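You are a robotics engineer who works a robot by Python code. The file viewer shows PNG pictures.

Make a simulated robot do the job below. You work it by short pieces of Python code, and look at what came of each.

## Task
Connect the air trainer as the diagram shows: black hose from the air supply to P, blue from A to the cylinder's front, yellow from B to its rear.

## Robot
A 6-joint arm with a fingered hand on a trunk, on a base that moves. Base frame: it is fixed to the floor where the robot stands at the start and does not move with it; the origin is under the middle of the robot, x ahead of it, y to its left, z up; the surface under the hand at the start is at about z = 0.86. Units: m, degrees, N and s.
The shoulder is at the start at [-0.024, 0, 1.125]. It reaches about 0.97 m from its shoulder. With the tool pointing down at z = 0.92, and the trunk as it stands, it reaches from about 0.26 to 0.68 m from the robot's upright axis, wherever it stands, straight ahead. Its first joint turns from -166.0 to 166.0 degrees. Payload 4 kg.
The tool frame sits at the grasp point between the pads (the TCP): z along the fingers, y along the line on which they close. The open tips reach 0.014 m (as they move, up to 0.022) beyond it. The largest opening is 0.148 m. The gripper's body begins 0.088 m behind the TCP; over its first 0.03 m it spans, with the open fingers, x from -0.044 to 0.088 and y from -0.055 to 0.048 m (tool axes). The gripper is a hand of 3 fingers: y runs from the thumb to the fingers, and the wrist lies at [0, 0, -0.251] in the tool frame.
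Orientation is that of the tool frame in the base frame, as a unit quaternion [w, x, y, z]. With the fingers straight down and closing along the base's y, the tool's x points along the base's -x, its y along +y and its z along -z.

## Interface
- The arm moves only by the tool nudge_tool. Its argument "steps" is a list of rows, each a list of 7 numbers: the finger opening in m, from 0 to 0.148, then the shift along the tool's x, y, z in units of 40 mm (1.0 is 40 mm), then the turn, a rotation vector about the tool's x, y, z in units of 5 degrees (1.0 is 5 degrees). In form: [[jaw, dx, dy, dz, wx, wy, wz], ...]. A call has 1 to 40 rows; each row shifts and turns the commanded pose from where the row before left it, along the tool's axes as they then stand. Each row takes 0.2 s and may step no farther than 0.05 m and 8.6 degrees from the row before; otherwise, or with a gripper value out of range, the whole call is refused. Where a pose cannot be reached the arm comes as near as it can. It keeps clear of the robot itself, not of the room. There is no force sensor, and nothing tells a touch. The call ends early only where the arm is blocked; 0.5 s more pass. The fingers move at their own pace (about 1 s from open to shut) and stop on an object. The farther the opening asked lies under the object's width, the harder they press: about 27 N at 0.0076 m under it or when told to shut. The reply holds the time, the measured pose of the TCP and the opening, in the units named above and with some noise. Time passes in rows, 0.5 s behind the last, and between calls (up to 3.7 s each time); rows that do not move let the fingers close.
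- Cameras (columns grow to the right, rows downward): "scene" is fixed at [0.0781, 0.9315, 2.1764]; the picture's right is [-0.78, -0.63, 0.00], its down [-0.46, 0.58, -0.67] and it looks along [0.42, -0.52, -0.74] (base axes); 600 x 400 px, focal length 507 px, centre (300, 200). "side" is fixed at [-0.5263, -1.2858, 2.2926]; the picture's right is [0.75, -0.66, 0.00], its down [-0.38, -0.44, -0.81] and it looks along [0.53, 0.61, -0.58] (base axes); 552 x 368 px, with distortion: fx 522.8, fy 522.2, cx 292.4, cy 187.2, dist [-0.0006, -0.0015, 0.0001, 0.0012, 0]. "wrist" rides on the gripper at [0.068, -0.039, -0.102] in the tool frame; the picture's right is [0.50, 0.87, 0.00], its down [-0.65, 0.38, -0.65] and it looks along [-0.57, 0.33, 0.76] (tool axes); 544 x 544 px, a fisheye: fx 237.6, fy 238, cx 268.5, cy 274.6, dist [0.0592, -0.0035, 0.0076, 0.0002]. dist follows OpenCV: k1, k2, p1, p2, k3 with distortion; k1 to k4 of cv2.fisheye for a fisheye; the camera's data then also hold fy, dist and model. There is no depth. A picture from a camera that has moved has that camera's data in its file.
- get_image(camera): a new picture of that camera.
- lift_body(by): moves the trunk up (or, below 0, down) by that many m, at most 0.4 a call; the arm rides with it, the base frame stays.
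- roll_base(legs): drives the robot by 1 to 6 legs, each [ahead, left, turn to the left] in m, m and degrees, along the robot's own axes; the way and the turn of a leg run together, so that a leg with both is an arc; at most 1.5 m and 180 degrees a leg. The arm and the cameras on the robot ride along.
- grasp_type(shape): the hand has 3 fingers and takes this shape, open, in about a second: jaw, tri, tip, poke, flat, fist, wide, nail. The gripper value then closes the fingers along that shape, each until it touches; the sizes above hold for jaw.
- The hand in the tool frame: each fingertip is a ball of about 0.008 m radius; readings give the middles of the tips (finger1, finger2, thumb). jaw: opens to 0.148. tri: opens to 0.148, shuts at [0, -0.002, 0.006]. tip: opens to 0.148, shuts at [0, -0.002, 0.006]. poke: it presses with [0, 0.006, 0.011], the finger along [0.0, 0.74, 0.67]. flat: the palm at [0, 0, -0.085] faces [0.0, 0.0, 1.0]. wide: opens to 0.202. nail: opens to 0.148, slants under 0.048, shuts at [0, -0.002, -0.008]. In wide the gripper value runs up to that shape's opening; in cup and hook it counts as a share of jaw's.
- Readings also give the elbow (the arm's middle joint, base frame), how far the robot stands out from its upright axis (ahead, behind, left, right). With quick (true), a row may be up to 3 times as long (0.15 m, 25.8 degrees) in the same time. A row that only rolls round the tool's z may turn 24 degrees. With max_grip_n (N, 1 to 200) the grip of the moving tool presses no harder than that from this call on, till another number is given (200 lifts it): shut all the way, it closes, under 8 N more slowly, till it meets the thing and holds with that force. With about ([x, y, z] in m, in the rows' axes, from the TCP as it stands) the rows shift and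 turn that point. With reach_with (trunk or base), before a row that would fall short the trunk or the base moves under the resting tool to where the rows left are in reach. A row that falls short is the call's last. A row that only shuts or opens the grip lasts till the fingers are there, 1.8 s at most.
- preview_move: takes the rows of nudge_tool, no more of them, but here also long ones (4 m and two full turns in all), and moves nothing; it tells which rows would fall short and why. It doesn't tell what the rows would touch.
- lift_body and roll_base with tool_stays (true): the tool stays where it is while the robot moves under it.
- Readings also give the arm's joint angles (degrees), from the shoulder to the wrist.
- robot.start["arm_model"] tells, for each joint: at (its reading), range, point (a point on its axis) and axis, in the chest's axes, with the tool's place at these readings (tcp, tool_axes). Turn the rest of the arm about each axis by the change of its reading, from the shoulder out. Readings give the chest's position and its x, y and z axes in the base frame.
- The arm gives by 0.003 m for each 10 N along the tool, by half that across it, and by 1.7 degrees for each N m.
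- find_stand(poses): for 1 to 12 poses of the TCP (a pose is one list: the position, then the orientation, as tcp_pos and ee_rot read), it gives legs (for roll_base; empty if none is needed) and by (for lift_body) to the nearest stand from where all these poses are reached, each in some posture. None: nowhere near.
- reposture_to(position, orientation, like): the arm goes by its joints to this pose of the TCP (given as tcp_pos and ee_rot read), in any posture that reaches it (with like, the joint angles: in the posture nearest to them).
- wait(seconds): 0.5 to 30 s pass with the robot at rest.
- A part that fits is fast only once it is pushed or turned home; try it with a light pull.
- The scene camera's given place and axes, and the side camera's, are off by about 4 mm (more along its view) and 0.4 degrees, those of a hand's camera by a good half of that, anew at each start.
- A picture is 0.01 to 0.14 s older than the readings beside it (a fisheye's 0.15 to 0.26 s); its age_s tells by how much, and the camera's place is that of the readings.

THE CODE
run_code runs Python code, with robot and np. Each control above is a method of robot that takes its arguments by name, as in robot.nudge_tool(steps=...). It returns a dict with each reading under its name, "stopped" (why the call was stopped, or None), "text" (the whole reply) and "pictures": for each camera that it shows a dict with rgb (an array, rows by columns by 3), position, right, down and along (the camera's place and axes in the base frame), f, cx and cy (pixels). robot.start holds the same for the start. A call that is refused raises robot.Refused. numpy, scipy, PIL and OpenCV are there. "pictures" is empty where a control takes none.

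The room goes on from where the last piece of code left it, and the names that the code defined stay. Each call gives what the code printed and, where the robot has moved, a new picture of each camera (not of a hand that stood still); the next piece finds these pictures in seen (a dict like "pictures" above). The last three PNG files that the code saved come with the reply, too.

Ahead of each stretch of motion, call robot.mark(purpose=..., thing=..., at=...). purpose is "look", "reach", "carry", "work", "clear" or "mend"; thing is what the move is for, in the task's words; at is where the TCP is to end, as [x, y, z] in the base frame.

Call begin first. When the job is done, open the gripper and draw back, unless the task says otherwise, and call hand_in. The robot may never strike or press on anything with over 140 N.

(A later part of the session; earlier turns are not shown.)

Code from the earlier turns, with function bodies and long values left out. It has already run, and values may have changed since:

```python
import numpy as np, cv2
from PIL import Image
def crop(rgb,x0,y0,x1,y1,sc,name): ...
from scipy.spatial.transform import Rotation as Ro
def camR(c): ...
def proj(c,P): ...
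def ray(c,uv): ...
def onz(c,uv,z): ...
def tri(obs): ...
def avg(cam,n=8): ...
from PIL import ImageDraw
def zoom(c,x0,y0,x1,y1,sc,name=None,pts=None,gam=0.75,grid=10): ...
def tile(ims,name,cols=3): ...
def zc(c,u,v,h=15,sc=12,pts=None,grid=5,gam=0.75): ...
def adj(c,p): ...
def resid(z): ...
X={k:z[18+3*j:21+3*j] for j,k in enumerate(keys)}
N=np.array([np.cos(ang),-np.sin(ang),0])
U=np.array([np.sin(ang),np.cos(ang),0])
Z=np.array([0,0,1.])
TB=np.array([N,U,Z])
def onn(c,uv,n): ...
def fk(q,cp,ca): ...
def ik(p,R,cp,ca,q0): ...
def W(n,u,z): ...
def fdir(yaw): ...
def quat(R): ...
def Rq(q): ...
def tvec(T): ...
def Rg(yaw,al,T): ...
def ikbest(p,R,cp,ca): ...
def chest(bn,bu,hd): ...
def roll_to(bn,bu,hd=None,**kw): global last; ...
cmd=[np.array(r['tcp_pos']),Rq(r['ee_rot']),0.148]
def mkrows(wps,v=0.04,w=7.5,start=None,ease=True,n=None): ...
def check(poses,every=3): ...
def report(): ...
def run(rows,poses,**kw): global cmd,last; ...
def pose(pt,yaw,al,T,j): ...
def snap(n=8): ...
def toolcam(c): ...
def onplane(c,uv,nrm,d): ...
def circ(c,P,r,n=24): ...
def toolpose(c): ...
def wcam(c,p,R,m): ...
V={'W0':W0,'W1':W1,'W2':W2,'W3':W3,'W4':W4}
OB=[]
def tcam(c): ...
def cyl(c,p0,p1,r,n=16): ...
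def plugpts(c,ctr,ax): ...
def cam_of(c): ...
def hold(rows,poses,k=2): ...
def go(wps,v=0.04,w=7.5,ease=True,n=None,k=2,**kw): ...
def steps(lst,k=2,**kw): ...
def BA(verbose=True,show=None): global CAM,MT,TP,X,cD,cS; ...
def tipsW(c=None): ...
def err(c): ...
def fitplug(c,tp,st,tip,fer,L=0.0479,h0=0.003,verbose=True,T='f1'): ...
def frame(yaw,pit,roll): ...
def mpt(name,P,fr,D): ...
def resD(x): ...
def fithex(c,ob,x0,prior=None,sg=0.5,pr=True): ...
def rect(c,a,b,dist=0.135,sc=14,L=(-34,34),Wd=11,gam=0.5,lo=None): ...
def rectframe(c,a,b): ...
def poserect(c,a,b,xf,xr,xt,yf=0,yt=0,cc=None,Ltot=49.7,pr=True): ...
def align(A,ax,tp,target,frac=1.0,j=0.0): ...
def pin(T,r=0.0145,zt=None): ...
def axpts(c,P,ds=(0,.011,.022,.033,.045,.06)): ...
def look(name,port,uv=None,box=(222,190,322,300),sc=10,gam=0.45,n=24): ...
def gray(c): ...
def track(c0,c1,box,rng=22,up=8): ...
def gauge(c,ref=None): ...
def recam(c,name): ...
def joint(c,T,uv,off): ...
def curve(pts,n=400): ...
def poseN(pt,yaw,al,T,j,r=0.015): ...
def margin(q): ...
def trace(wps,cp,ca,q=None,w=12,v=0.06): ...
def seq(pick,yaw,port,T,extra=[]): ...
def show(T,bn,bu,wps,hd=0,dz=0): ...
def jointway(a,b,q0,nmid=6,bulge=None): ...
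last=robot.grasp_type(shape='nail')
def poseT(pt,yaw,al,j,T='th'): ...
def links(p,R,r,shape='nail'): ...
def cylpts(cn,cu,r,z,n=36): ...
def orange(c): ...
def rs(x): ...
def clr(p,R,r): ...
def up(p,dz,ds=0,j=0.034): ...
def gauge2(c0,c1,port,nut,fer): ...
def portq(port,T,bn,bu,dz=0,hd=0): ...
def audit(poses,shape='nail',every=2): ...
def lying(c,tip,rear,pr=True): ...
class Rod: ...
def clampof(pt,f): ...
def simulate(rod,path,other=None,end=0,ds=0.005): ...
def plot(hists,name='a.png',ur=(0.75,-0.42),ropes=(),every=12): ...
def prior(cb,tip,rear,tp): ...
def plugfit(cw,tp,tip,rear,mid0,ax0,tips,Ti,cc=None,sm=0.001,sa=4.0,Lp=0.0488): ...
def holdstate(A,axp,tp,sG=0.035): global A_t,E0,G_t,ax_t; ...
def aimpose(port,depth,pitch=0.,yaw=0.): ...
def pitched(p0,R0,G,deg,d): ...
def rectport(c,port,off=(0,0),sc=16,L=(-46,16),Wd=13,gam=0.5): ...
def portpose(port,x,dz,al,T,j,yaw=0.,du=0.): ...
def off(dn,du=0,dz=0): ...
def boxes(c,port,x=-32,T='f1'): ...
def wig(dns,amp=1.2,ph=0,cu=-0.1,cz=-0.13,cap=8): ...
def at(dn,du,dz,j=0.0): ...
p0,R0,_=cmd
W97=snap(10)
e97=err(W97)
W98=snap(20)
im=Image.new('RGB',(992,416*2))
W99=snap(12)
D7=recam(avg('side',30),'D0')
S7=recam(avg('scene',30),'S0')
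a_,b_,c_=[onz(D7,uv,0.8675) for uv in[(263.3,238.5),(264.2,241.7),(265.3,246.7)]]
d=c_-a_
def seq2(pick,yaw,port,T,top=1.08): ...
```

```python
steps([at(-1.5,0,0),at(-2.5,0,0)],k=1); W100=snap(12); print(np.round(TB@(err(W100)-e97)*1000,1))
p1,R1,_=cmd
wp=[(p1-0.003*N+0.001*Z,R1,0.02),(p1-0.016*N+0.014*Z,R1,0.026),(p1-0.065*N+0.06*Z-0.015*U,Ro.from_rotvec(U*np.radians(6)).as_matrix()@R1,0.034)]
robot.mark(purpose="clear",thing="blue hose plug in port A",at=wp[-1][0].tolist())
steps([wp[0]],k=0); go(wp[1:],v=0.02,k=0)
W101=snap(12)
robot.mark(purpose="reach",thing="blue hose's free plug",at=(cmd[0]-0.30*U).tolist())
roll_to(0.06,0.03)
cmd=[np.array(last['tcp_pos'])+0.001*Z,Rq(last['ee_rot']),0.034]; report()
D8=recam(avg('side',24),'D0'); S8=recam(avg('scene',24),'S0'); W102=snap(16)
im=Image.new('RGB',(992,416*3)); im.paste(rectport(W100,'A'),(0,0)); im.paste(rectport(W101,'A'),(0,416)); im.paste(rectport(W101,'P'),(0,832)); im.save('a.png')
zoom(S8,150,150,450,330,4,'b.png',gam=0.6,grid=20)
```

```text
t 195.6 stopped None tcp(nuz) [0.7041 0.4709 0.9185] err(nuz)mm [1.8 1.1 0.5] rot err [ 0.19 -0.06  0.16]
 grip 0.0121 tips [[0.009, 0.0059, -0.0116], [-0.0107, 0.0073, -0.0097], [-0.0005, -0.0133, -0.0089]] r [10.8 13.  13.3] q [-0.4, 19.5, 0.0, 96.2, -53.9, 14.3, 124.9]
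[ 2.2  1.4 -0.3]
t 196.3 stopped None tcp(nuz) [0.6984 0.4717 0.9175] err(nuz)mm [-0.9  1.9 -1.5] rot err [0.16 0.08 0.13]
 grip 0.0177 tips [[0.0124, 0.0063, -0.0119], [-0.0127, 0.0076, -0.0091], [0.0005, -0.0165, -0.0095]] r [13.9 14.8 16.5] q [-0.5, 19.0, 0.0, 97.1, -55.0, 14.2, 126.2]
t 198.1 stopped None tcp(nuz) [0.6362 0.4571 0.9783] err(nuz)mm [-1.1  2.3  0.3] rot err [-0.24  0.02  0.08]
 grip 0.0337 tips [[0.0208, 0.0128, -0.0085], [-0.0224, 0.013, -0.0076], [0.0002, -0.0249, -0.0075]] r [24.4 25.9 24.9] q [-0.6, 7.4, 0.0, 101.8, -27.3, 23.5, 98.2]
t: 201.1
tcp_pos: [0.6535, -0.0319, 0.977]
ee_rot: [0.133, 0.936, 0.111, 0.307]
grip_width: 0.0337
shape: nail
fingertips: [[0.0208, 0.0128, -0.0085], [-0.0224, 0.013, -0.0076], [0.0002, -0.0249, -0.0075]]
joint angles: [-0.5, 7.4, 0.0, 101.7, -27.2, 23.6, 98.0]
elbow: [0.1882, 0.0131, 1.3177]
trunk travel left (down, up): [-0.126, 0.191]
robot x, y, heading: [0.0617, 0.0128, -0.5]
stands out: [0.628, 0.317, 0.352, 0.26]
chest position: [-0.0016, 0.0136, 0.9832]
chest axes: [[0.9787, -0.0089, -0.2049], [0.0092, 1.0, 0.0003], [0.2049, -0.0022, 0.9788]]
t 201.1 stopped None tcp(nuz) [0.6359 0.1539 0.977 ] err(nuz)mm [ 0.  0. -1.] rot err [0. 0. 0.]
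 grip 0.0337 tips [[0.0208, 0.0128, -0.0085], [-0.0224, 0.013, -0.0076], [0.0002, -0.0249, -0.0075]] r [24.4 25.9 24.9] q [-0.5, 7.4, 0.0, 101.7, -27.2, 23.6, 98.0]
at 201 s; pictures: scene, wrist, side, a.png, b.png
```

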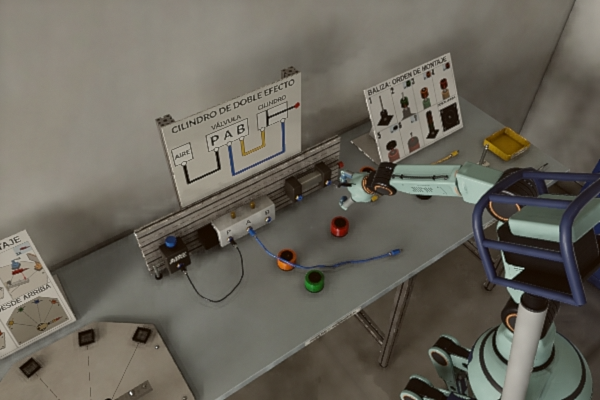

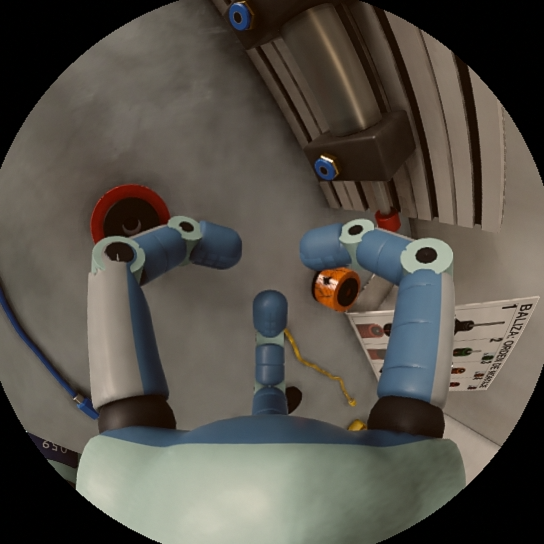

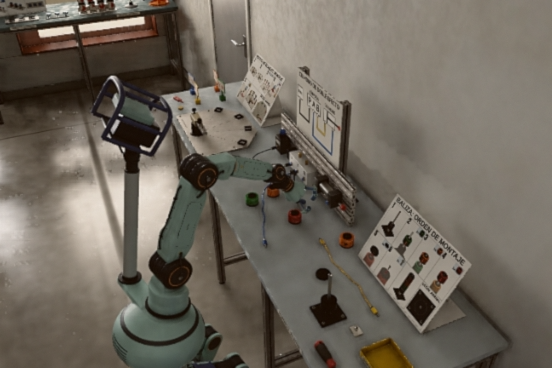

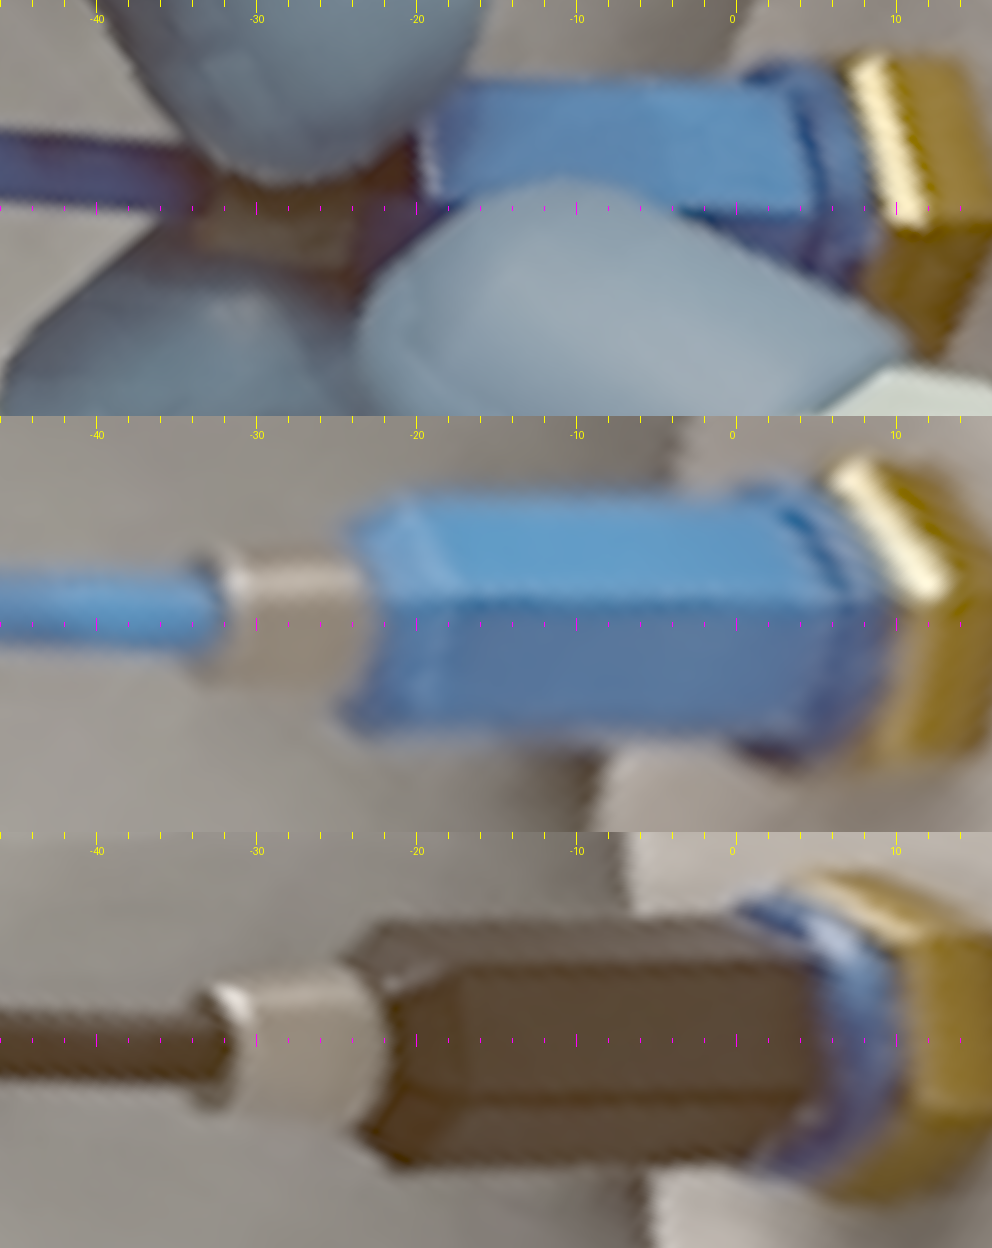

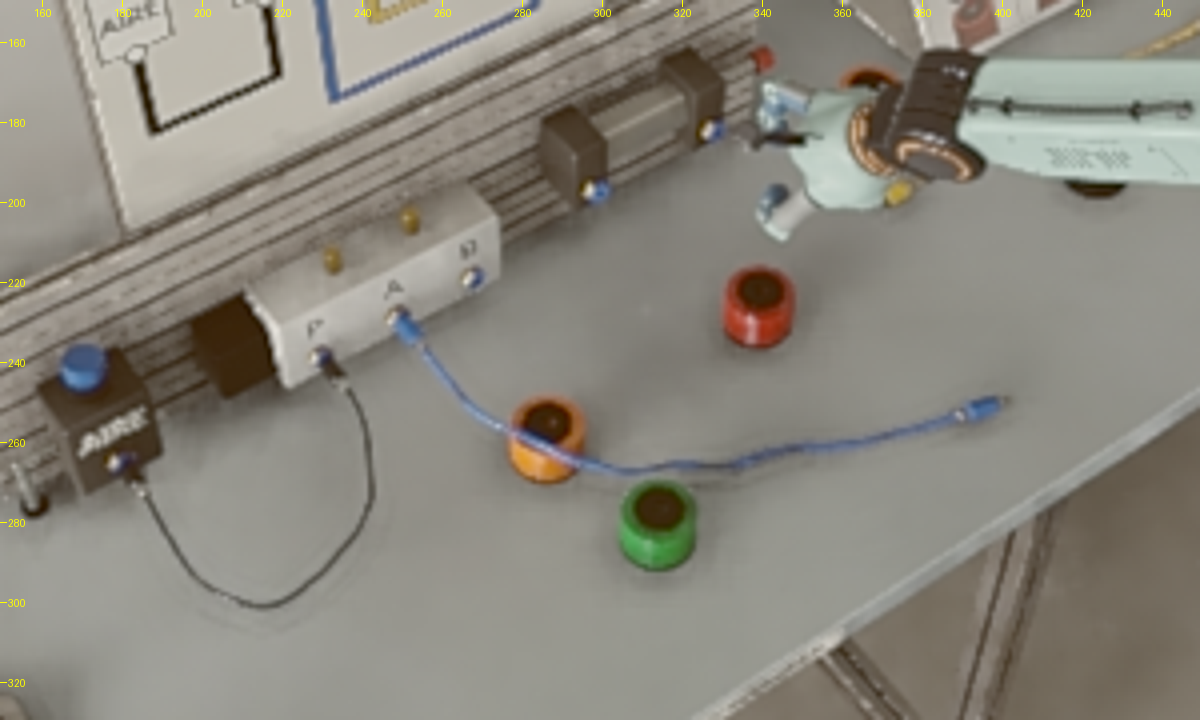

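```python
cw=cam_of(W102); ims=[]
for k in ['Cr','Cf']:
    uv=proj(cw,X[k]); x,y=int(uv[0]),int(uv[1]); print(k,uv); y0=max(y-15,0)
    ims.append(zoom(W102,x-15,y0,x+15,y0+30,20,gam=0.6,grid=5,pts=[uv]))
ims.append(zoom(S8,380,238,410,268,20,gam=0.7,grid=5)); ims.append(zoom(W102,55,375,115,435,10,gam=0.5,grid=5))
im=Image.new('RGB',(1200,1200))
for i,a in enumerate(ims): im.paste(a,(600*(i%2),600*(i//2)))
im.save('a.png')
```

```text
Cr [237.2771  17.3694]
Cf [322.3867 169.5826]
at 201 s; pictures: a.png
```

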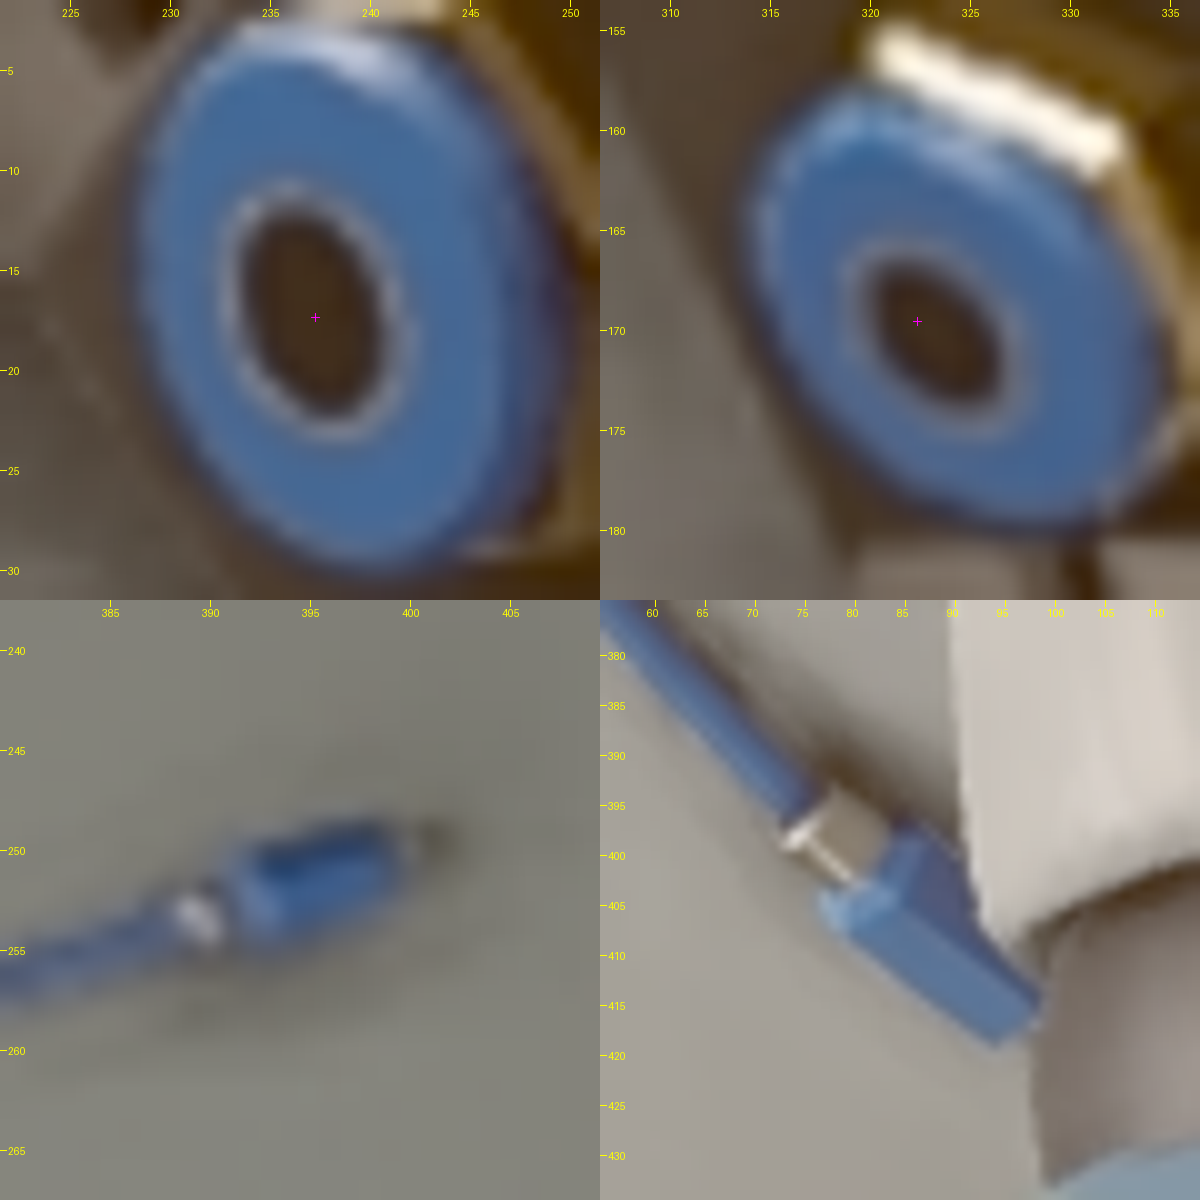

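```python
V['W102']=W102; OB.append(('W102','Cr',(237.1,17.3),0.3)); OB.append(('W102','Cf',(323.2,170.2),0.3)); BA(show=['B','Cr','Cf'])
cw=CAM['W102']; S8=recam(S8,'S0')
r_=onz(cw,(75.2,396.3),0.8675); e1,e2=onz(cw,(77.5,406.5),0.8675),onz(cw,(94,418.7),0.8675); d=e2-e1; print(TB@r_,np.degrees(np.arctan2(d@U,d@N)))
a_,b_,c_=[onz(S8,uv,0.8675) for uv in[(389.3,253.3),(395.3,251.6),(402,249.5)]]; d=c_-a_; print(TB@a_,TB@b_,np.degrees(np.arctan2(d@U,d@N)))
yw=-104; ax=fdir(yw); bc=(r_+0.0227*ax+b_)/2; print(TB@bc,TB@(r_+0.0227*ax))
pt=bc-0.012*ax; pt[2]=0.8691
hb=poseN(pt+0.05*Z-0.005*ax,yw,36,'th',0.034); w4=poseN(pt+0.008*Z,yw,36,'th',0.034)
mid=jointway(cmd,hb+([-14,9,0,103,-28,85,-35],),last['joint angles'],bulge=0.03*Z,nmid=5)
rows,poses=mkrows(mid+[w4],v=0.028,w=8.4); print(len(rows),np.linalg.norm(np.array(rows)[:,4:],axis=1).max()*5)
audit(poses,every=3); print(robot.preview_move(steps=rows)['text'][:200])
```

```text
mount [-0.9274 -0.3691  0.9228  2.7308 -0.3111 -3.1985] sd [0.421  0.316  0.6307 1.391  1.7334 1.3834] rms 0.4346100941924844
W69 [ 0.1 -0.3 -0.2  0.   0.1 -0.1]
W77 [-0.1 -0.3  0.2 -0.  -0.  -0.1]
W102 [ 0.1  0.1 -0.2  0.1  0.  -0.2]
B [0.7226 0.3997 0.9194] [0.6 0.6 0.6]
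Cf [0.722  0.1591 0.9494] [0.7 0.6 0.7]
Cr [0.7221 0.2796 0.9494] [0.6 0.5 0.7]
[0.4265 0.1389 0.8675] -103.71788616924896
[0.4251 0.1407 0.8675] [0.4192 0.1207 0.8675] -105.46043549753612
[0.4201 0.1187 0.8675] [0.421  0.1168 0.8675]
qa [ -1.   7.   0. 102. -27.  23.  98.] qb [-15.  15.   0. 100. -28.  82. -34.] 0.0 0.0
26 7.973370503048088
0 [0.634 0.154 0.979] lean 39 minz 0.965 maxn 0.671 cam [0.6  0.22 1.08] [ -1   7   0 102 -27  24  96] 0.0
3 [0.616 0.151 0.983] lean 34 minz 0.966 maxn 0.656 cam [0.58 0.23 1.08] [ -1   6   0 100 -23  31  82] 0.0
6 [0.585 0.147 0.985] lean 27 minz 0.967 maxn 0.624 cam [0.54 0.24 1.06] [ -4   6   0  98 -23  43  61] 0.0
9 [0.552 0.143 0.983] lean 23 minz 0.970 maxn 0.585 cam [0.49 0.23 1.05] [ -6   6   0  97 -24  54  41] 0.0
12 [0.519 0.138 0.975] lean 21 minz 0.968 maxn 0.561 cam [0.45 0.22 1.04] [ -8   7   0  96 -25  64  21] 0.0
15 [0.487 0.134 0.961] lean 23 minz 0.947 maxn 0.549 cam [0.41 0.2  1.04] [-10   9   0  96 -26  71   2] 0.0
18 [0.453 0.129 0.943] lean 28 minz 0.926 maxn 0.527 cam [0.38 0.18 1.03] [-13  11   0  98 -27  77 -16] 0.0
21 [0.422 0.125 0.92 ] lean 35 minz 0.907 maxn 0.497 cam [0.36 0.17 1.02] [-15  14   0 100 -28  82 -33] 0.0
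24 [0.42  0.121 0.881] lean 36 minz 0.869 maxn 0.494 cam [0.36 0.16 0.99] [-14  17   0 103 -28  77 -32] 0.0
25 [0.42  0.12  0.875] lean 36 minz 0.863 maxn 0.495 cam [0.36 0.16 0.98] [-14  18   0 103 -29  76 -31] 0.0
max joint step 7.6
every row is in reach
fingertips at the last pose, as now bent (base frame): [[0.428, 0.021, 0.873], [0.465, -0.001, 0.873], [0.43, -0.016, 0.896]]
at 201 s; pictures: scene, wrist, side
```

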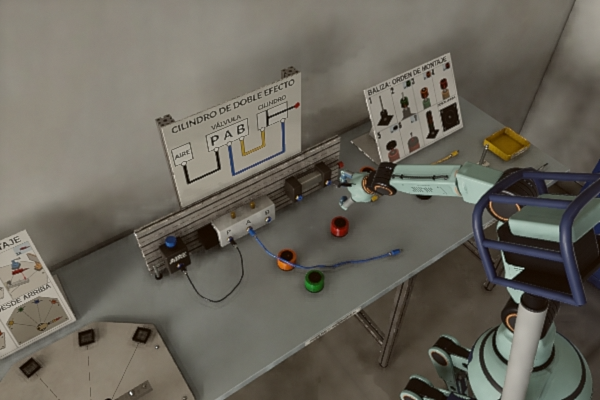

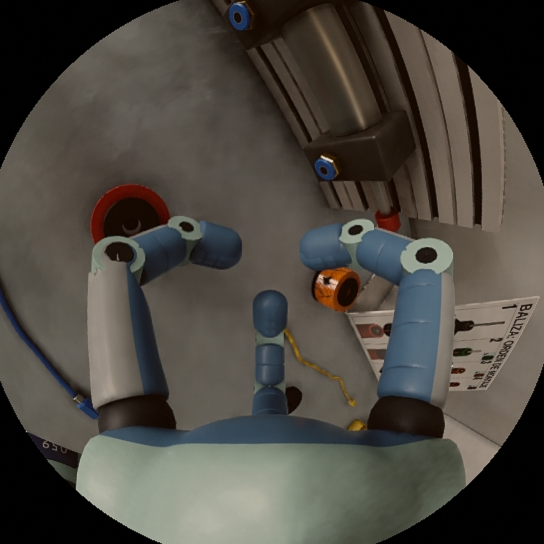

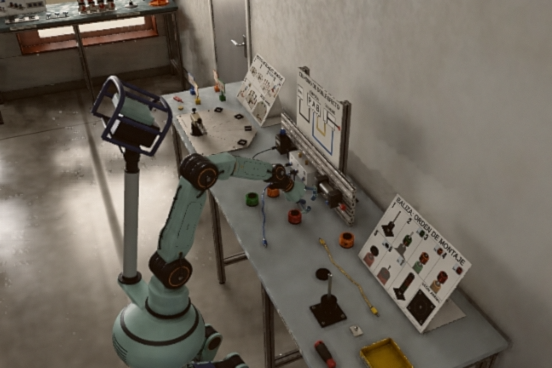

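```python
robot.mark(purpose="reach",thing="blue hose's free plug",at=w4[0].tolist())
run(*hold(rows,poses,2),max_grip_n=6)
W103=snap(16); print(tipsW(W103),TB@err(W103)*1000); cw=cam_of(W103)
zoom(W103,210,200,330,320,9,'a.png',gam=0.5,grid=5,pts=proj(cw,[bc+s*ax for s in(-0.0227,-0.011,0,0.011,0.026)]))
```

```text
t 206.8 stopped None tcp(nuz) [0.4212 0.1213 0.8744] err(nuz)mm [ 0.8  1.3 -0.6] rot err [-0.11 -0.03 -0.08]
 grip 0.0335 tips [[0.0208, 0.0128, -0.0085], [-0.0224, 0.013, -0.0076], [0.0002, -0.0249, -0.0075]] r [24.4 25.9 24.9] q [-14.2, 18.0, 0.0, 103.3, -28.7, 76.4, -31.3]
[[0.4046 0.1405 0.8731]
 [0.4464 0.1296 0.8723]
 [0.4169 0.1054 0.8946]] [ 0.6069  0.6065 -1.2019]
at 207 s; pictures: scene, wrist, side, a.png
```

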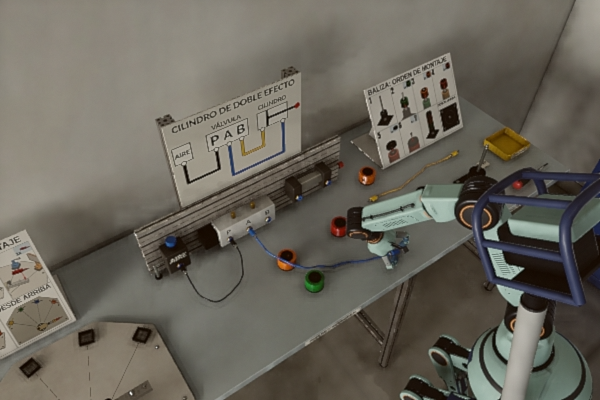

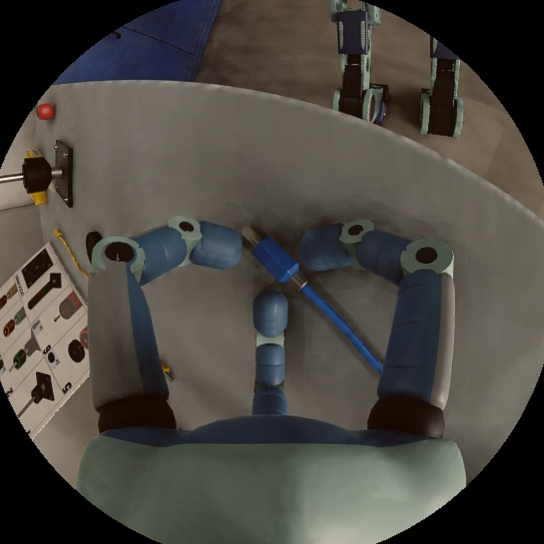

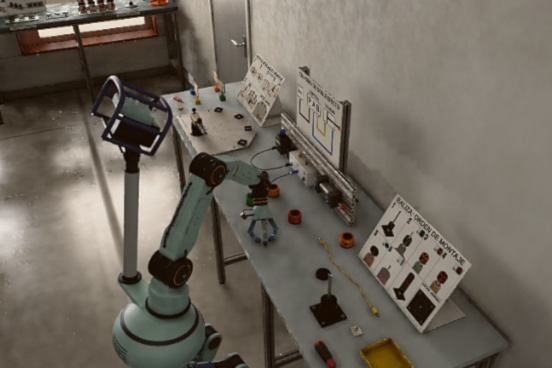

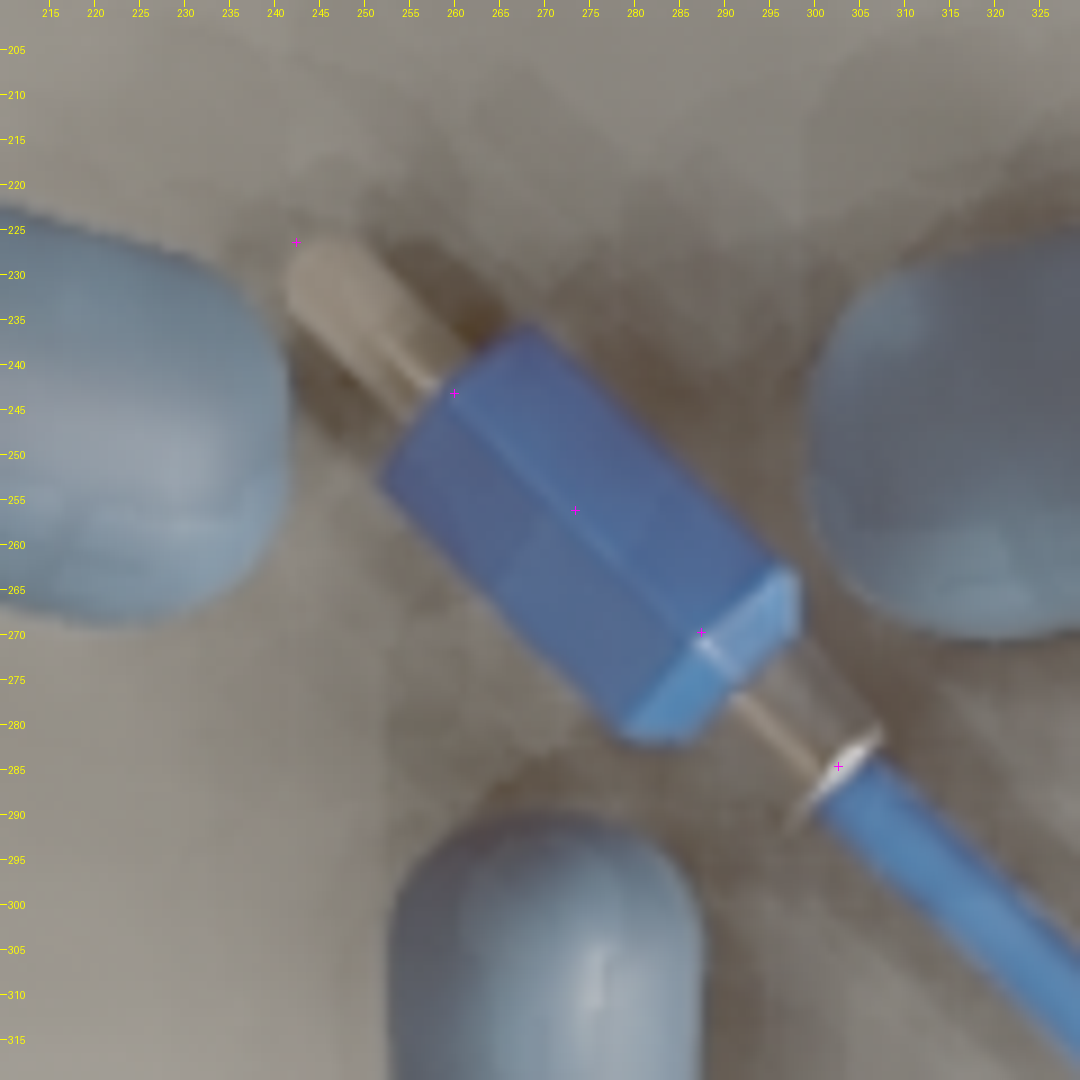

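```python
def pick(c,tip,rear,T,s=-0.0115,al=36,thing=''):
    global bc,ax,yw
    bc,ax,yw=lying(c,tip,rear); e=err(c); e[2]=0
    pt=bc+s*ax-e; pt[2]=0.8696
    p1=poseN(pt,yw,al,T,cmd[2]); print('shift',TB@(p1[0]-cmd[0]))
    robot.mark(purpose="reach",thing=thing,at=p1[0].tolist())
    pm=((p1[0]+cmd[0])/2+np.r_[(p1[0]-cmd[0])[:2]/2,0],p1[1],cmd[2])
    steps([pm,p1,(p1[0],p1[1],0.0),(p1[0],p1[1],0.0),(p1[0],p1[1],0.0)],k=1,max_grip_n=6)
    c2=snap(16); print(tipsW(c2)); zoom(c2,215,205,325,315,10,'a.png',gam=0.5,grid=5,pts=proj(cam_of(c2),[bc+s*ax for s in(-0.0227,-0.011,0,0.011,0.026)])); return c2
W104=pick(W103,(243.5,227.5),(303.2,286.3),'th',thing="blue hose's free plug")
```

```text
tip [0.414  0.0945 0.8675] rear [0.4263 0.1414 0.8675] L 48.6 yaw -104.7
shift [-0.0003 -0.0004 -0.0075]
t 209.6 stopped None tcp(nuz) [0.4213 0.1211 0.8677] err(nuz)mm [1.1 1.5 0.2] rot err [-0.15 -0.06  0.09]
 grip 0.0117 tips [[0.0127, 0.0062, -0.0085], [-0.0137, 0.0059, -0.008], [-0.001, -0.012, -0.0106]] r [14.1 14.9 12. ] q [-14.0, 18.6, 0.0, 103.4, -28.5, 75.9, -30.7]
[[0.4112 0.1333 0.871 ]
 [0.4366 0.1261 0.8709]
 [0.421  0.1169 0.8835]]
at 210 s; pictures: scene, wrist, side, a.png
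```

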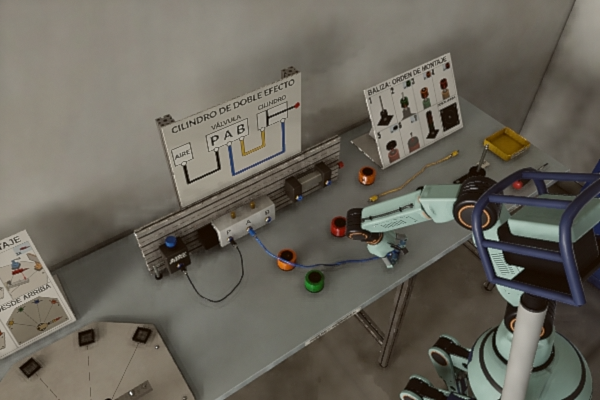

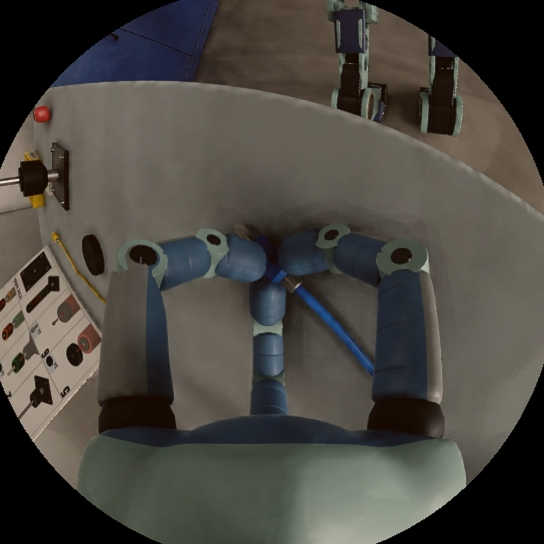

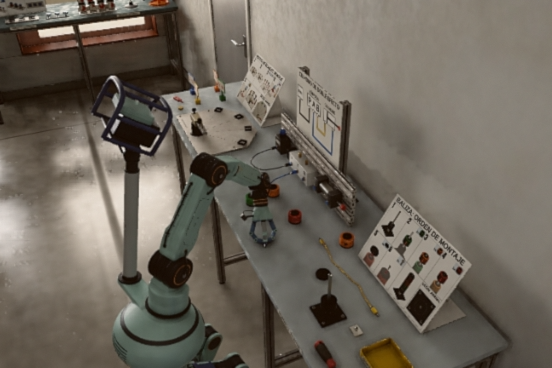

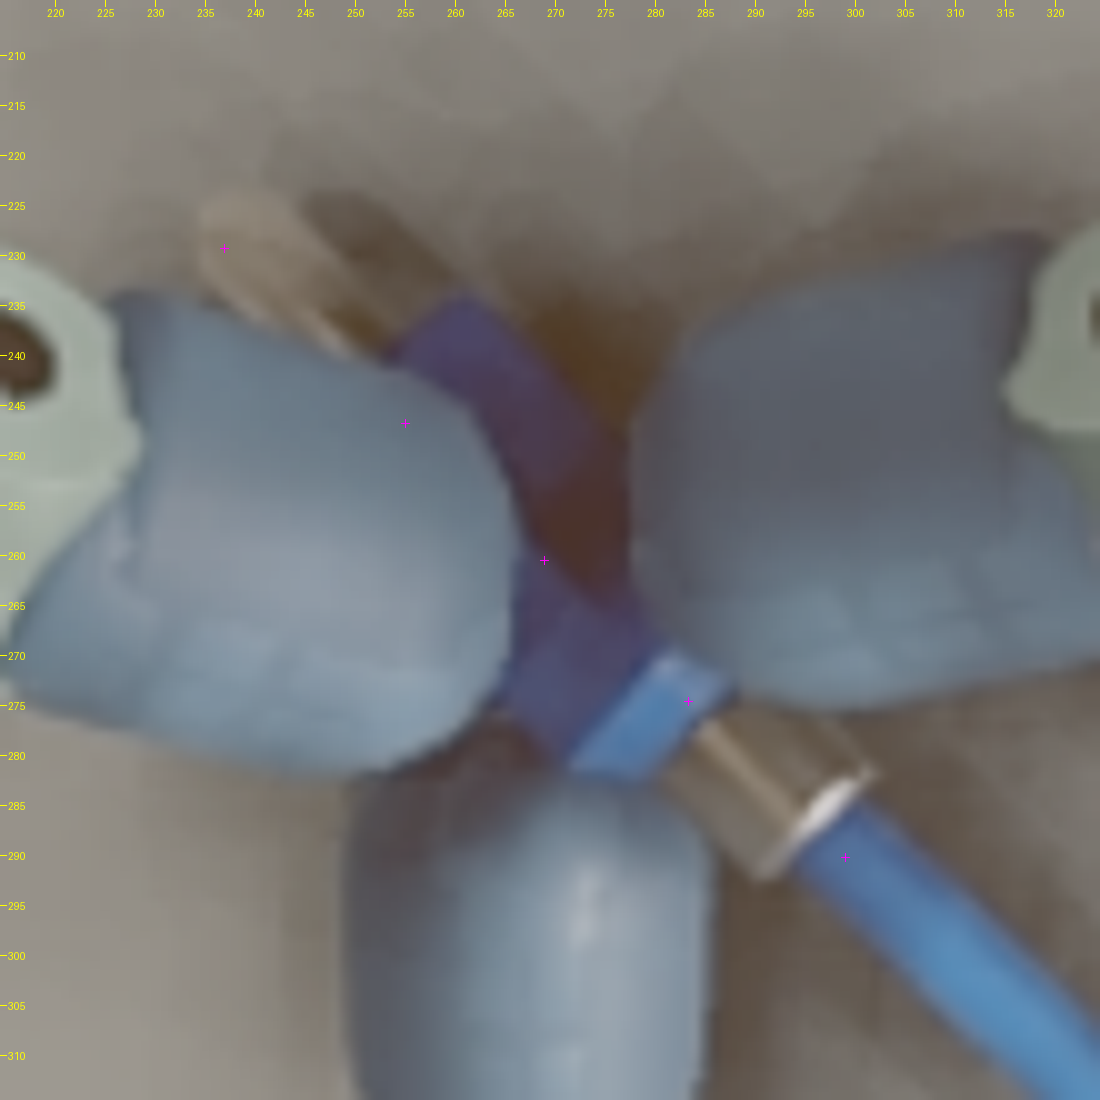

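```python
pts=[TB@X['A']-[0.004,0,0],TB@X['A']-[0.034,0,0]]
for uv,z in [((259.5,241),0.912),((266,250.5),0.907),((277,257),0.903),((286,261.5),0.902),((296,265.5),0.895),((307,267.3),0.885),((319,265.7),0.875),((332,265.7),0.866),((345,261.5),0.863),((362,260),0.863),((378,256.3),0.865)]: pts.append(TB@onz(S8,uv,z))
pts+= [np.array([0.4263,0.1414,0.8675]),np.array([0.4187,0.1124,0.8675])]
pts=np.array(pts); Lb=np.linalg.norm(np.diff(pts[1:-1],axis=0),axis=1).sum(); print(np.round(pts,3).tolist(),Lb)
fixA={0:pts[0],1:pts[1]}; H=[]
paths=[[(0.4235,0.129,0.8675,-105,0),(0.43,0.135,0.91,-100,0),(0.48,0.15,1.0,-75,0),(0.57,0.155,1.045,-35,0),(0.645,0.159,1.0,-5,0),(0.665,0.159,0.952,0,0),(0.70,0.159,0.949,0,0)],
       [(0.4235,0.129,0.8675,-105,0),(0.43,0.135,0.91,-100,0),(0.48,0.145,0.97,-75,0),(0.57,0.145,0.995,-40,0),(0.645,0.155,0.975,-8,0),(0.665,0.159,0.952,0,0),(0.70,0.159,0.949,0,0)]]
for pth in paths:
    rod=Rod(pts,Lb); h,mf=simulate(rod,pth,other=fixA,end=1); H.append(h); print(np.round(mf,2),np.round(rod.fc,2),'max chord',max(np.linalg.norm(x[1]-x[-2]) for x in h)); print(np.round(h[-1][::3],3).tolist())
plot(H,every=10)
```

```text
[[0.719, 0.47, 0.919], [0.689, 0.47, 0.919], [0.671, 0.468, 0.912], [0.632, 0.469, 0.907], [0.594, 0.453, 0.903], [0.565, 0.439, 0.902], [0.54, 0.42, 0.895], [0.521, 0.392, 0.885], [0.51, 0.354, 0.875], [0.492, 0.317, 0.866], [0.483, 0.273, 0.863], [0.457, 0.226, 0.863], [0.438, 0.176, 0.865], [0.426, 0.141, 0.868], [0.419, 0.112, 0.868]] 0.4716610461400154
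[0.19 0.   0.4  0.  ] [0.   0.   0.36 0.  ] max chord 0.4224800036323122
[[0.719, 0.47, 0.919], [0.653, 0.452, 0.906], [0.622, 0.402, 0.879], [0.596, 0.345, 0.865], [0.574, 0.285, 0.863], [0.564, 0.222, 0.873], [0.592, 0.177, 0.902], [0.646, 0.162, 0.934], [0.716, 0.159, 0.949]]
[0.22 0.   0.16 0.  ] [0.02 0.   0.   0.  ] max chord 0.4224800036323122
[[0.719, 0.47, 0.919], [0.648, 0.459, 0.915], [0.599, 0.419, 0.906], [0.57, 0.366, 0.884], [0.558, 0.305, 0.87], [0.563, 0.245, 0.888], [0.594, 0.196, 0.915], [0.645, 0.166, 0.939], [0.716, 0.159, 0.949]]
at 210 s; pictures: a.png
```

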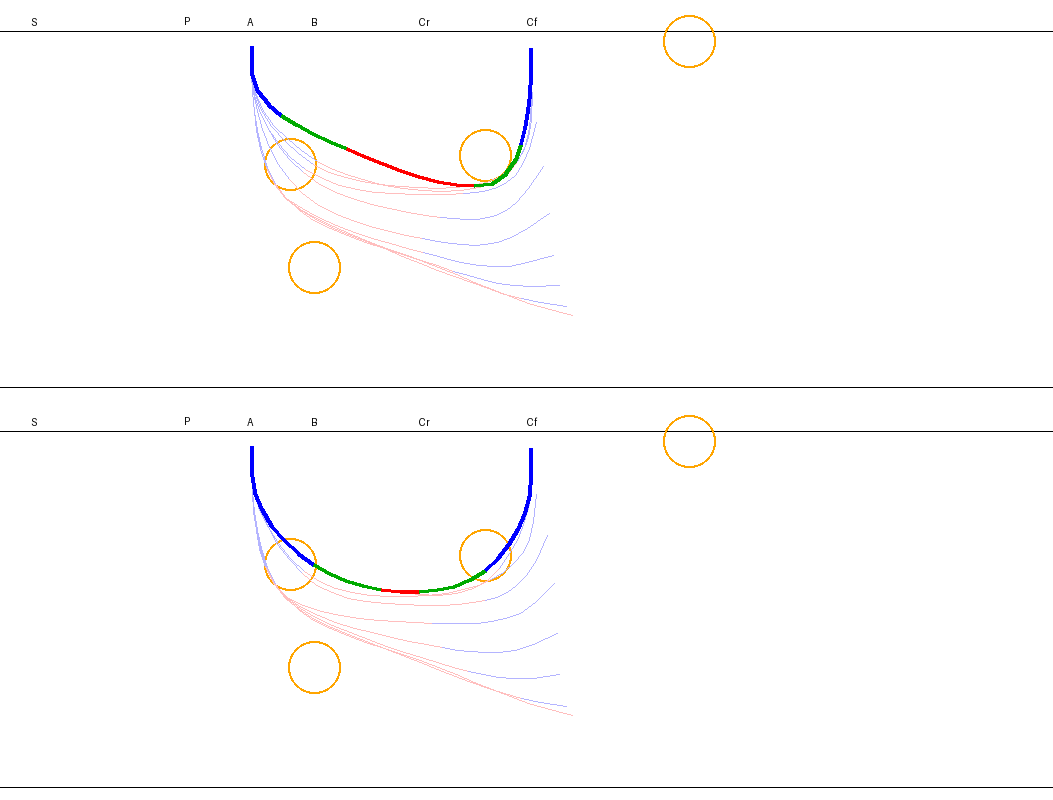

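```python
S9=recam(avg('scene',12),'S0'); D9=recam(avg('side',12),'D0')
pS,pP=TB@X['S'],TB@X['P']
fixK={0:pS-[0.004,0,0],1:pS-[0.034,0,0],24:pP-[0.004,0,0],23:pP-[0.034,0,0]}
ov=[];ov2=[]
for Lg in (0.05,0.065,0.085):
    rod=Rod([fixK[0],fixK[1],(0.6,0.70,0.9),(0.555,0.625,0.89),(0.6,0.55,0.9),fixK[23],fixK[24]],0.341,Lg=Lg)
    for i in range(60): rod.step(fixK)
    print(Lg,np.round(rod.x[12],3)); ov.append(proj(S9,[W(*p) for p in rod.x[2:-2]])); ov2.append(proj(D9,[W(*p) for p in rod.x[2:-2]]))
a=zoom(S9,165,230,255,315,9,gam=0.6,grid=10); b=zoom(D9,235,135,305,185,11,gam=0.6,grid=10)
for im_,o,x0,y0,sc in((a,ov,165,230,9),(b,ov2,235,135,11)):
    d=ImageDraw.Draw(im_)
    for pp,col in zip(o,('red','lime','cyan')):
        for u_,v_ in pp: d.ellipse([(u_-x0+.5)*sc-2,(v_-y0+.5)*sc-2,(u_-x0+.5)*sc+2,(v_-y0+.5)*sc+2],fill=col)
im=Image.new('RGB',(1600,770)); im.paste(a,(0,0)); im.paste(b,(820,0)); im.save('a.png')
```

```text
0.05 [0.58  0.626 0.863]
0.065 [0.579 0.626 0.862]
0.085 [0.578 0.626 0.863]
at 210 s; pictures: a.png
```

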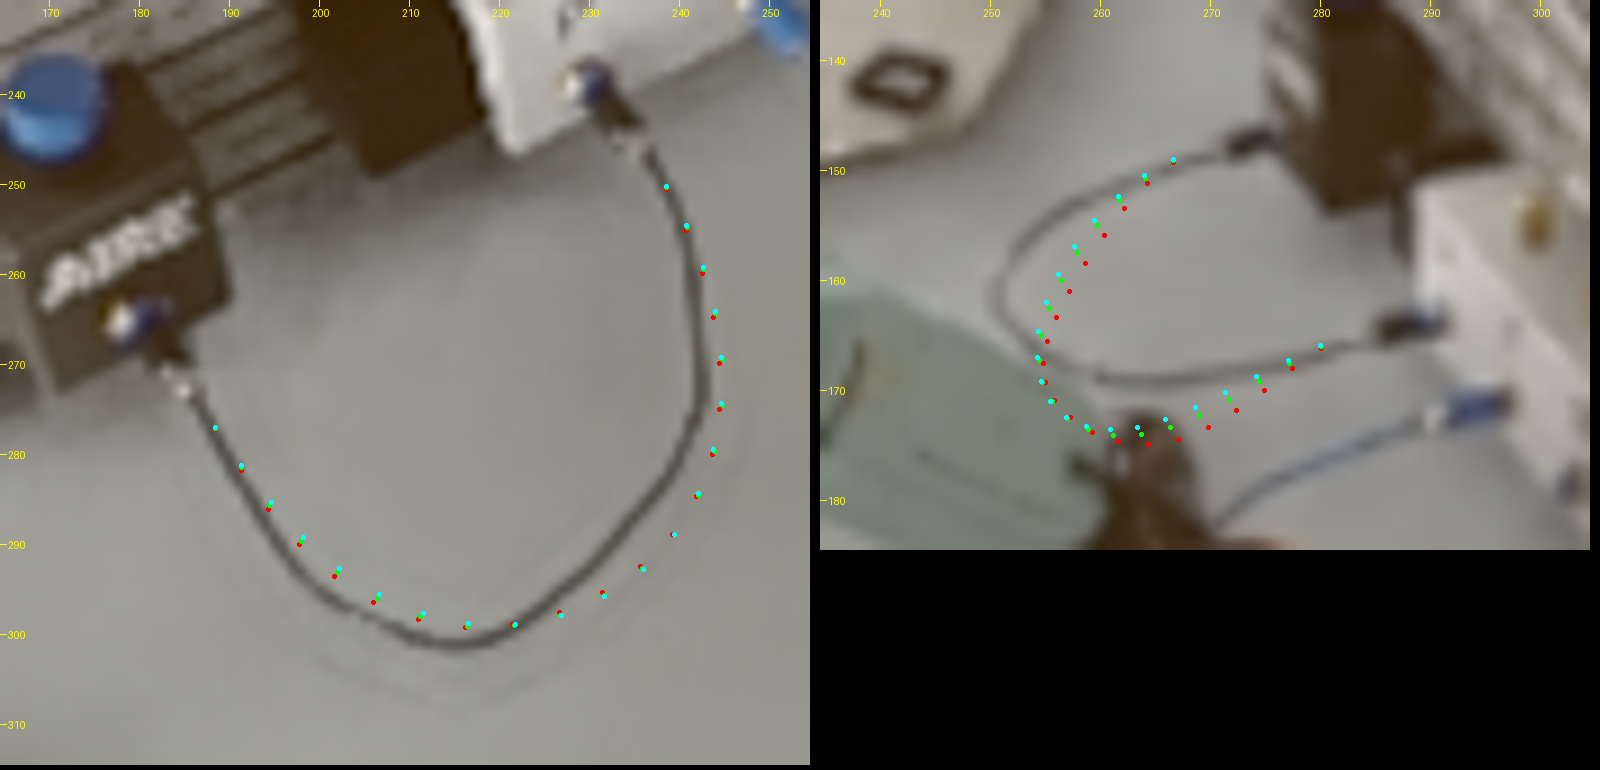

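```python
print(TB@tri([(S9,(215,301)),(D9,(251,163.5))])[0])
for Lg in (0.095,0.11,0.13):
    rod=Rod([fixK[0],fixK[1],(0.6,0.70,0.9),(0.555,0.625,0.89),(0.6,0.55,0.9),fixK[23],fixK[24]],0.341,Lg=Lg)
    for i in range(60): rod.step(fixK)
    print(Lg,np.round(rod.x[12],3))
H=[]
pth=[(0.4235,0.129,0.8675,-105,0),(0.43,0.135,0.91,-100,0),(0.48,0.147,0.98,-75,0),(0.575,0.15,1.015,-38,0),(0.652,0.157,0.99,-6,0),(0.672,0.159,0.952,0,0),(0.70,0.159,0.949,0,0)]
for Lg in (0.07,0.095,0.12):
    rod=Rod(pts,Lb,Lg=Lg,Wp=0.3); h,mf=simulate(rod,pth,other=fixA,end=1); H.append(h); print(np.round(mf,2),np.round(rod.fc,2)); print(np.round(h[-1][::3],3).tolist())
plot(H,every=10)
```

```text
[0.5793 0.6779 0.8791]
0.095 [0.578 0.626 0.863]
0.11 [0.571 0.626 0.877]
0.13 [0.567 0.626 0.893]
[0.19 0.   0.11 0.  ] [0. 0. 0. 0.]
[[0.719, 0.47, 0.919], [0.647, 0.462, 0.915], [0.595, 0.425, 0.907], [0.565, 0.372, 0.889], [0.555, 0.311, 0.876], [0.565, 0.249, 0.89], [0.596, 0.199, 0.915], [0.645, 0.167, 0.939], [0.716, 0.159, 0.949]]
[0.15 0.   0.04 0.  ] [0.04 0.   0.   0.  ]
[[0.719, 0.47, 0.919], [0.647, 0.463, 0.916], [0.594, 0.428, 0.907], [0.561, 0.375, 0.893], [0.553, 0.313, 0.883], [0.565, 0.251, 0.892], [0.597, 0.2, 0.915], [0.645, 0.167, 0.94], [0.716, 0.159, 0.949]]
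[0.13 0.03 0.   0.  ] [0.03 0.   0.   0.  ]
[[0.719, 0.47, 0.919], [0.647, 0.463, 0.916], [0.594, 0.428, 0.906], [0.561, 0.375, 0.894], [0.551, 0.312, 0.888], [0.564, 0.25, 0.896], [0.595, 0.199, 0.917], [0.645, 0.166, 0.941], [0.716, 0.159, 0.949]]
at 210 s; pictures: a.png
```

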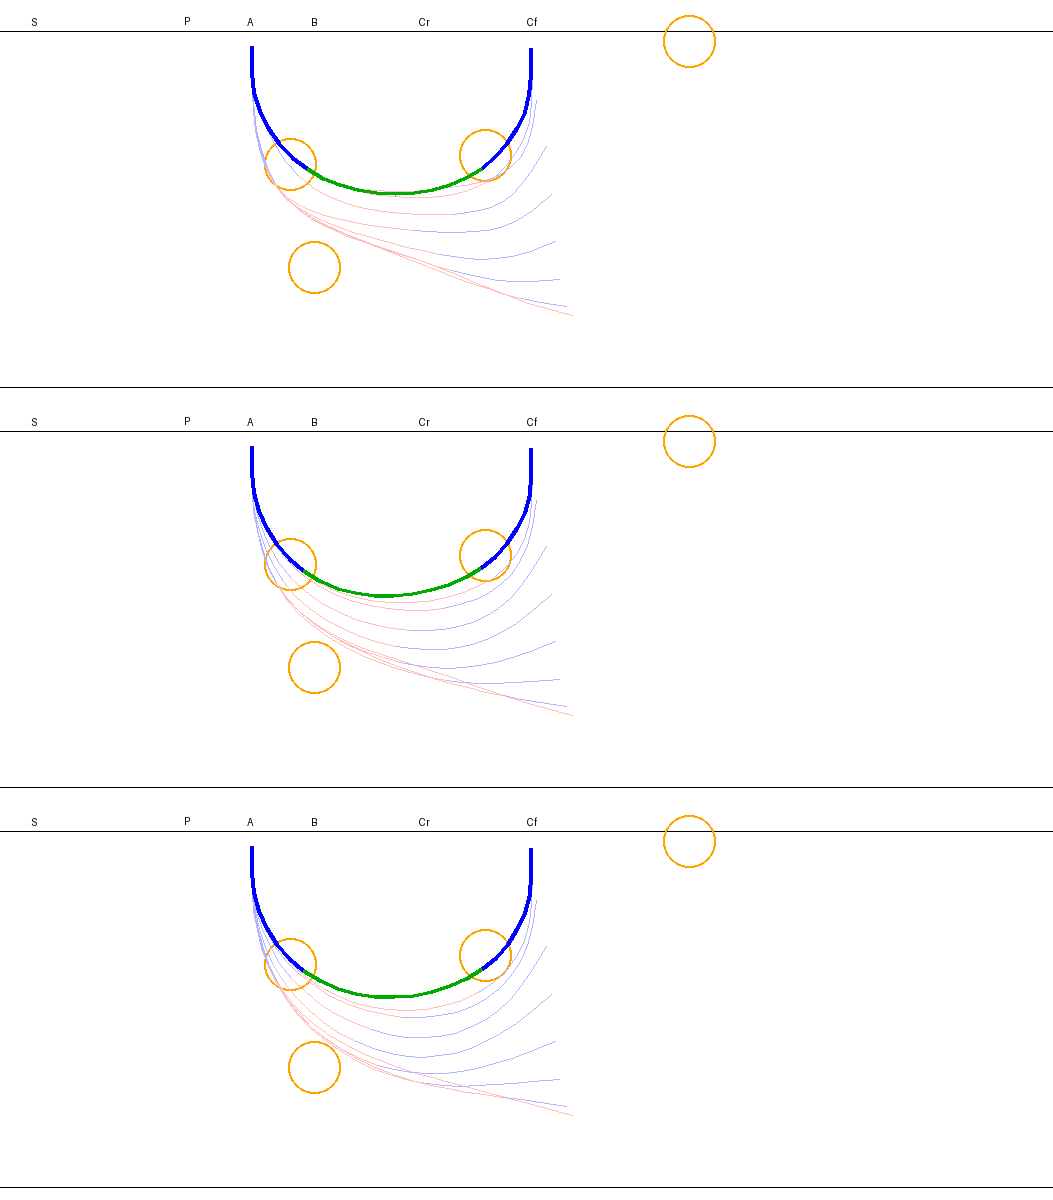

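```python
p0,R0,_=cmd
wp=[(p0+0.025*Z+0.002*U+0.002*N,R0,0.0),poseN(W(0.48,0.138,0.975),-80,38,'th',0.0),poseN(W(0.575,0.130,1.012),-44,40,'th',0.0),poseN(W(0.650,0.150,0.990),-11,41,'th',0.0),poseN(W(0.667,0.159,0.9535),0,41,'th',0.0)]
rows,poses=mkrows(wp,v=0.018,w=6.5); print(len(rows),np.round(np.linalg.norm(np.array(rows)[:,1:4],axis=1)*40,1))
audit(poses,every=4)
robot.mark(purpose="carry",thing="blue hose plug to the cylinder's front port",at=wp[-1][0].tolist())
run(*hold(rows,poses,2))
c=look('W105','Cf',box=(200,180,330,310),sc=8,gam=0.5)
```

```text
26 [ 3.3  6.4  9.2 11.4 14.8 18.  18.7 18.5 17.4 15.7 16.8 18.3 18.8 18.4 17.3 15.8 16.3 17.3 17.3 16.3 14.2 11.9 12.2 10.3  7.1  3.7]
0 [0.42  0.12  0.871] lean 36 minz 0.863 maxn 0.487 cam [0.36 0.16 0.98] [-14  18   0 103 -28  76 -31] 0.0
4 [0.428 0.123 0.912] lean 36 minz 0.903 maxn 0.492 cam [0.37 0.16 1.02] [-15  15   0 102 -30  80 -36] 0.0
8 [0.474 0.127 0.967] lean 38 minz 0.958 maxn 0.524 cam [0.4  0.15 1.07] [-17  12   0  97 -37  81 -51] 0.0
12 [0.534 0.122 1.   ] lean 39 minz 0.991 maxn 0.561 cam [0.46 0.12 1.1 ] [-14   9   0  96 -45  71 -71] 0.0
16 [0.6   0.128 1.01 ] lean 40 minz 1.000 maxn 0.622 cam [0.53 0.09 1.11] [-10   8   0  96 -48  54 -92] 0.0
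20 [0.658 0.147 0.99 ] lean 41 minz 0.981 maxn 0.684 cam [0.61 0.09 1.09] [  -3   11    0   95  -41   32 -119] 0.0
24 [0.677 0.158 0.956] lean 41 minz 0.946 maxn 0.703 cam [0.64 0.09 1.06] [   0   14    0   97  -32   21 -137] 0.0
25 [0.678 0.159 0.952] lean 41 minz 0.942 maxn 0.704 cam [0.64 0.09 1.06] [   0   14    0   97  -31   20 -138] 0.0
max joint step 8.1
t 215.3 stopped None tcp(nuz) [0.679  0.1614 0.9501] err(nuz)mm [ 1.1  2.4 -2.3] rot err [ 0.13 -0.12 -0.13]
 grip 0.0116 tips [[0.0127, 0.0062, -0.0085], [-0.0131, 0.0058, -0.0078], [-0.001, -0.012, -0.0106]] r [14.1 14.3 12. ] q [0.1, 14.4, 0.0, 96.7, -31.9, 19.9, -137.6]
[[0.6687 0.1483 0.9525]
 [0.6695 0.1741 0.9523]
 [0.6811 0.162  0.9661]] err [ 1.1  2.  -2.2] port px [225.3922 209.5703]
at 215 s; pictures: scene, wrist, side, a.png
```

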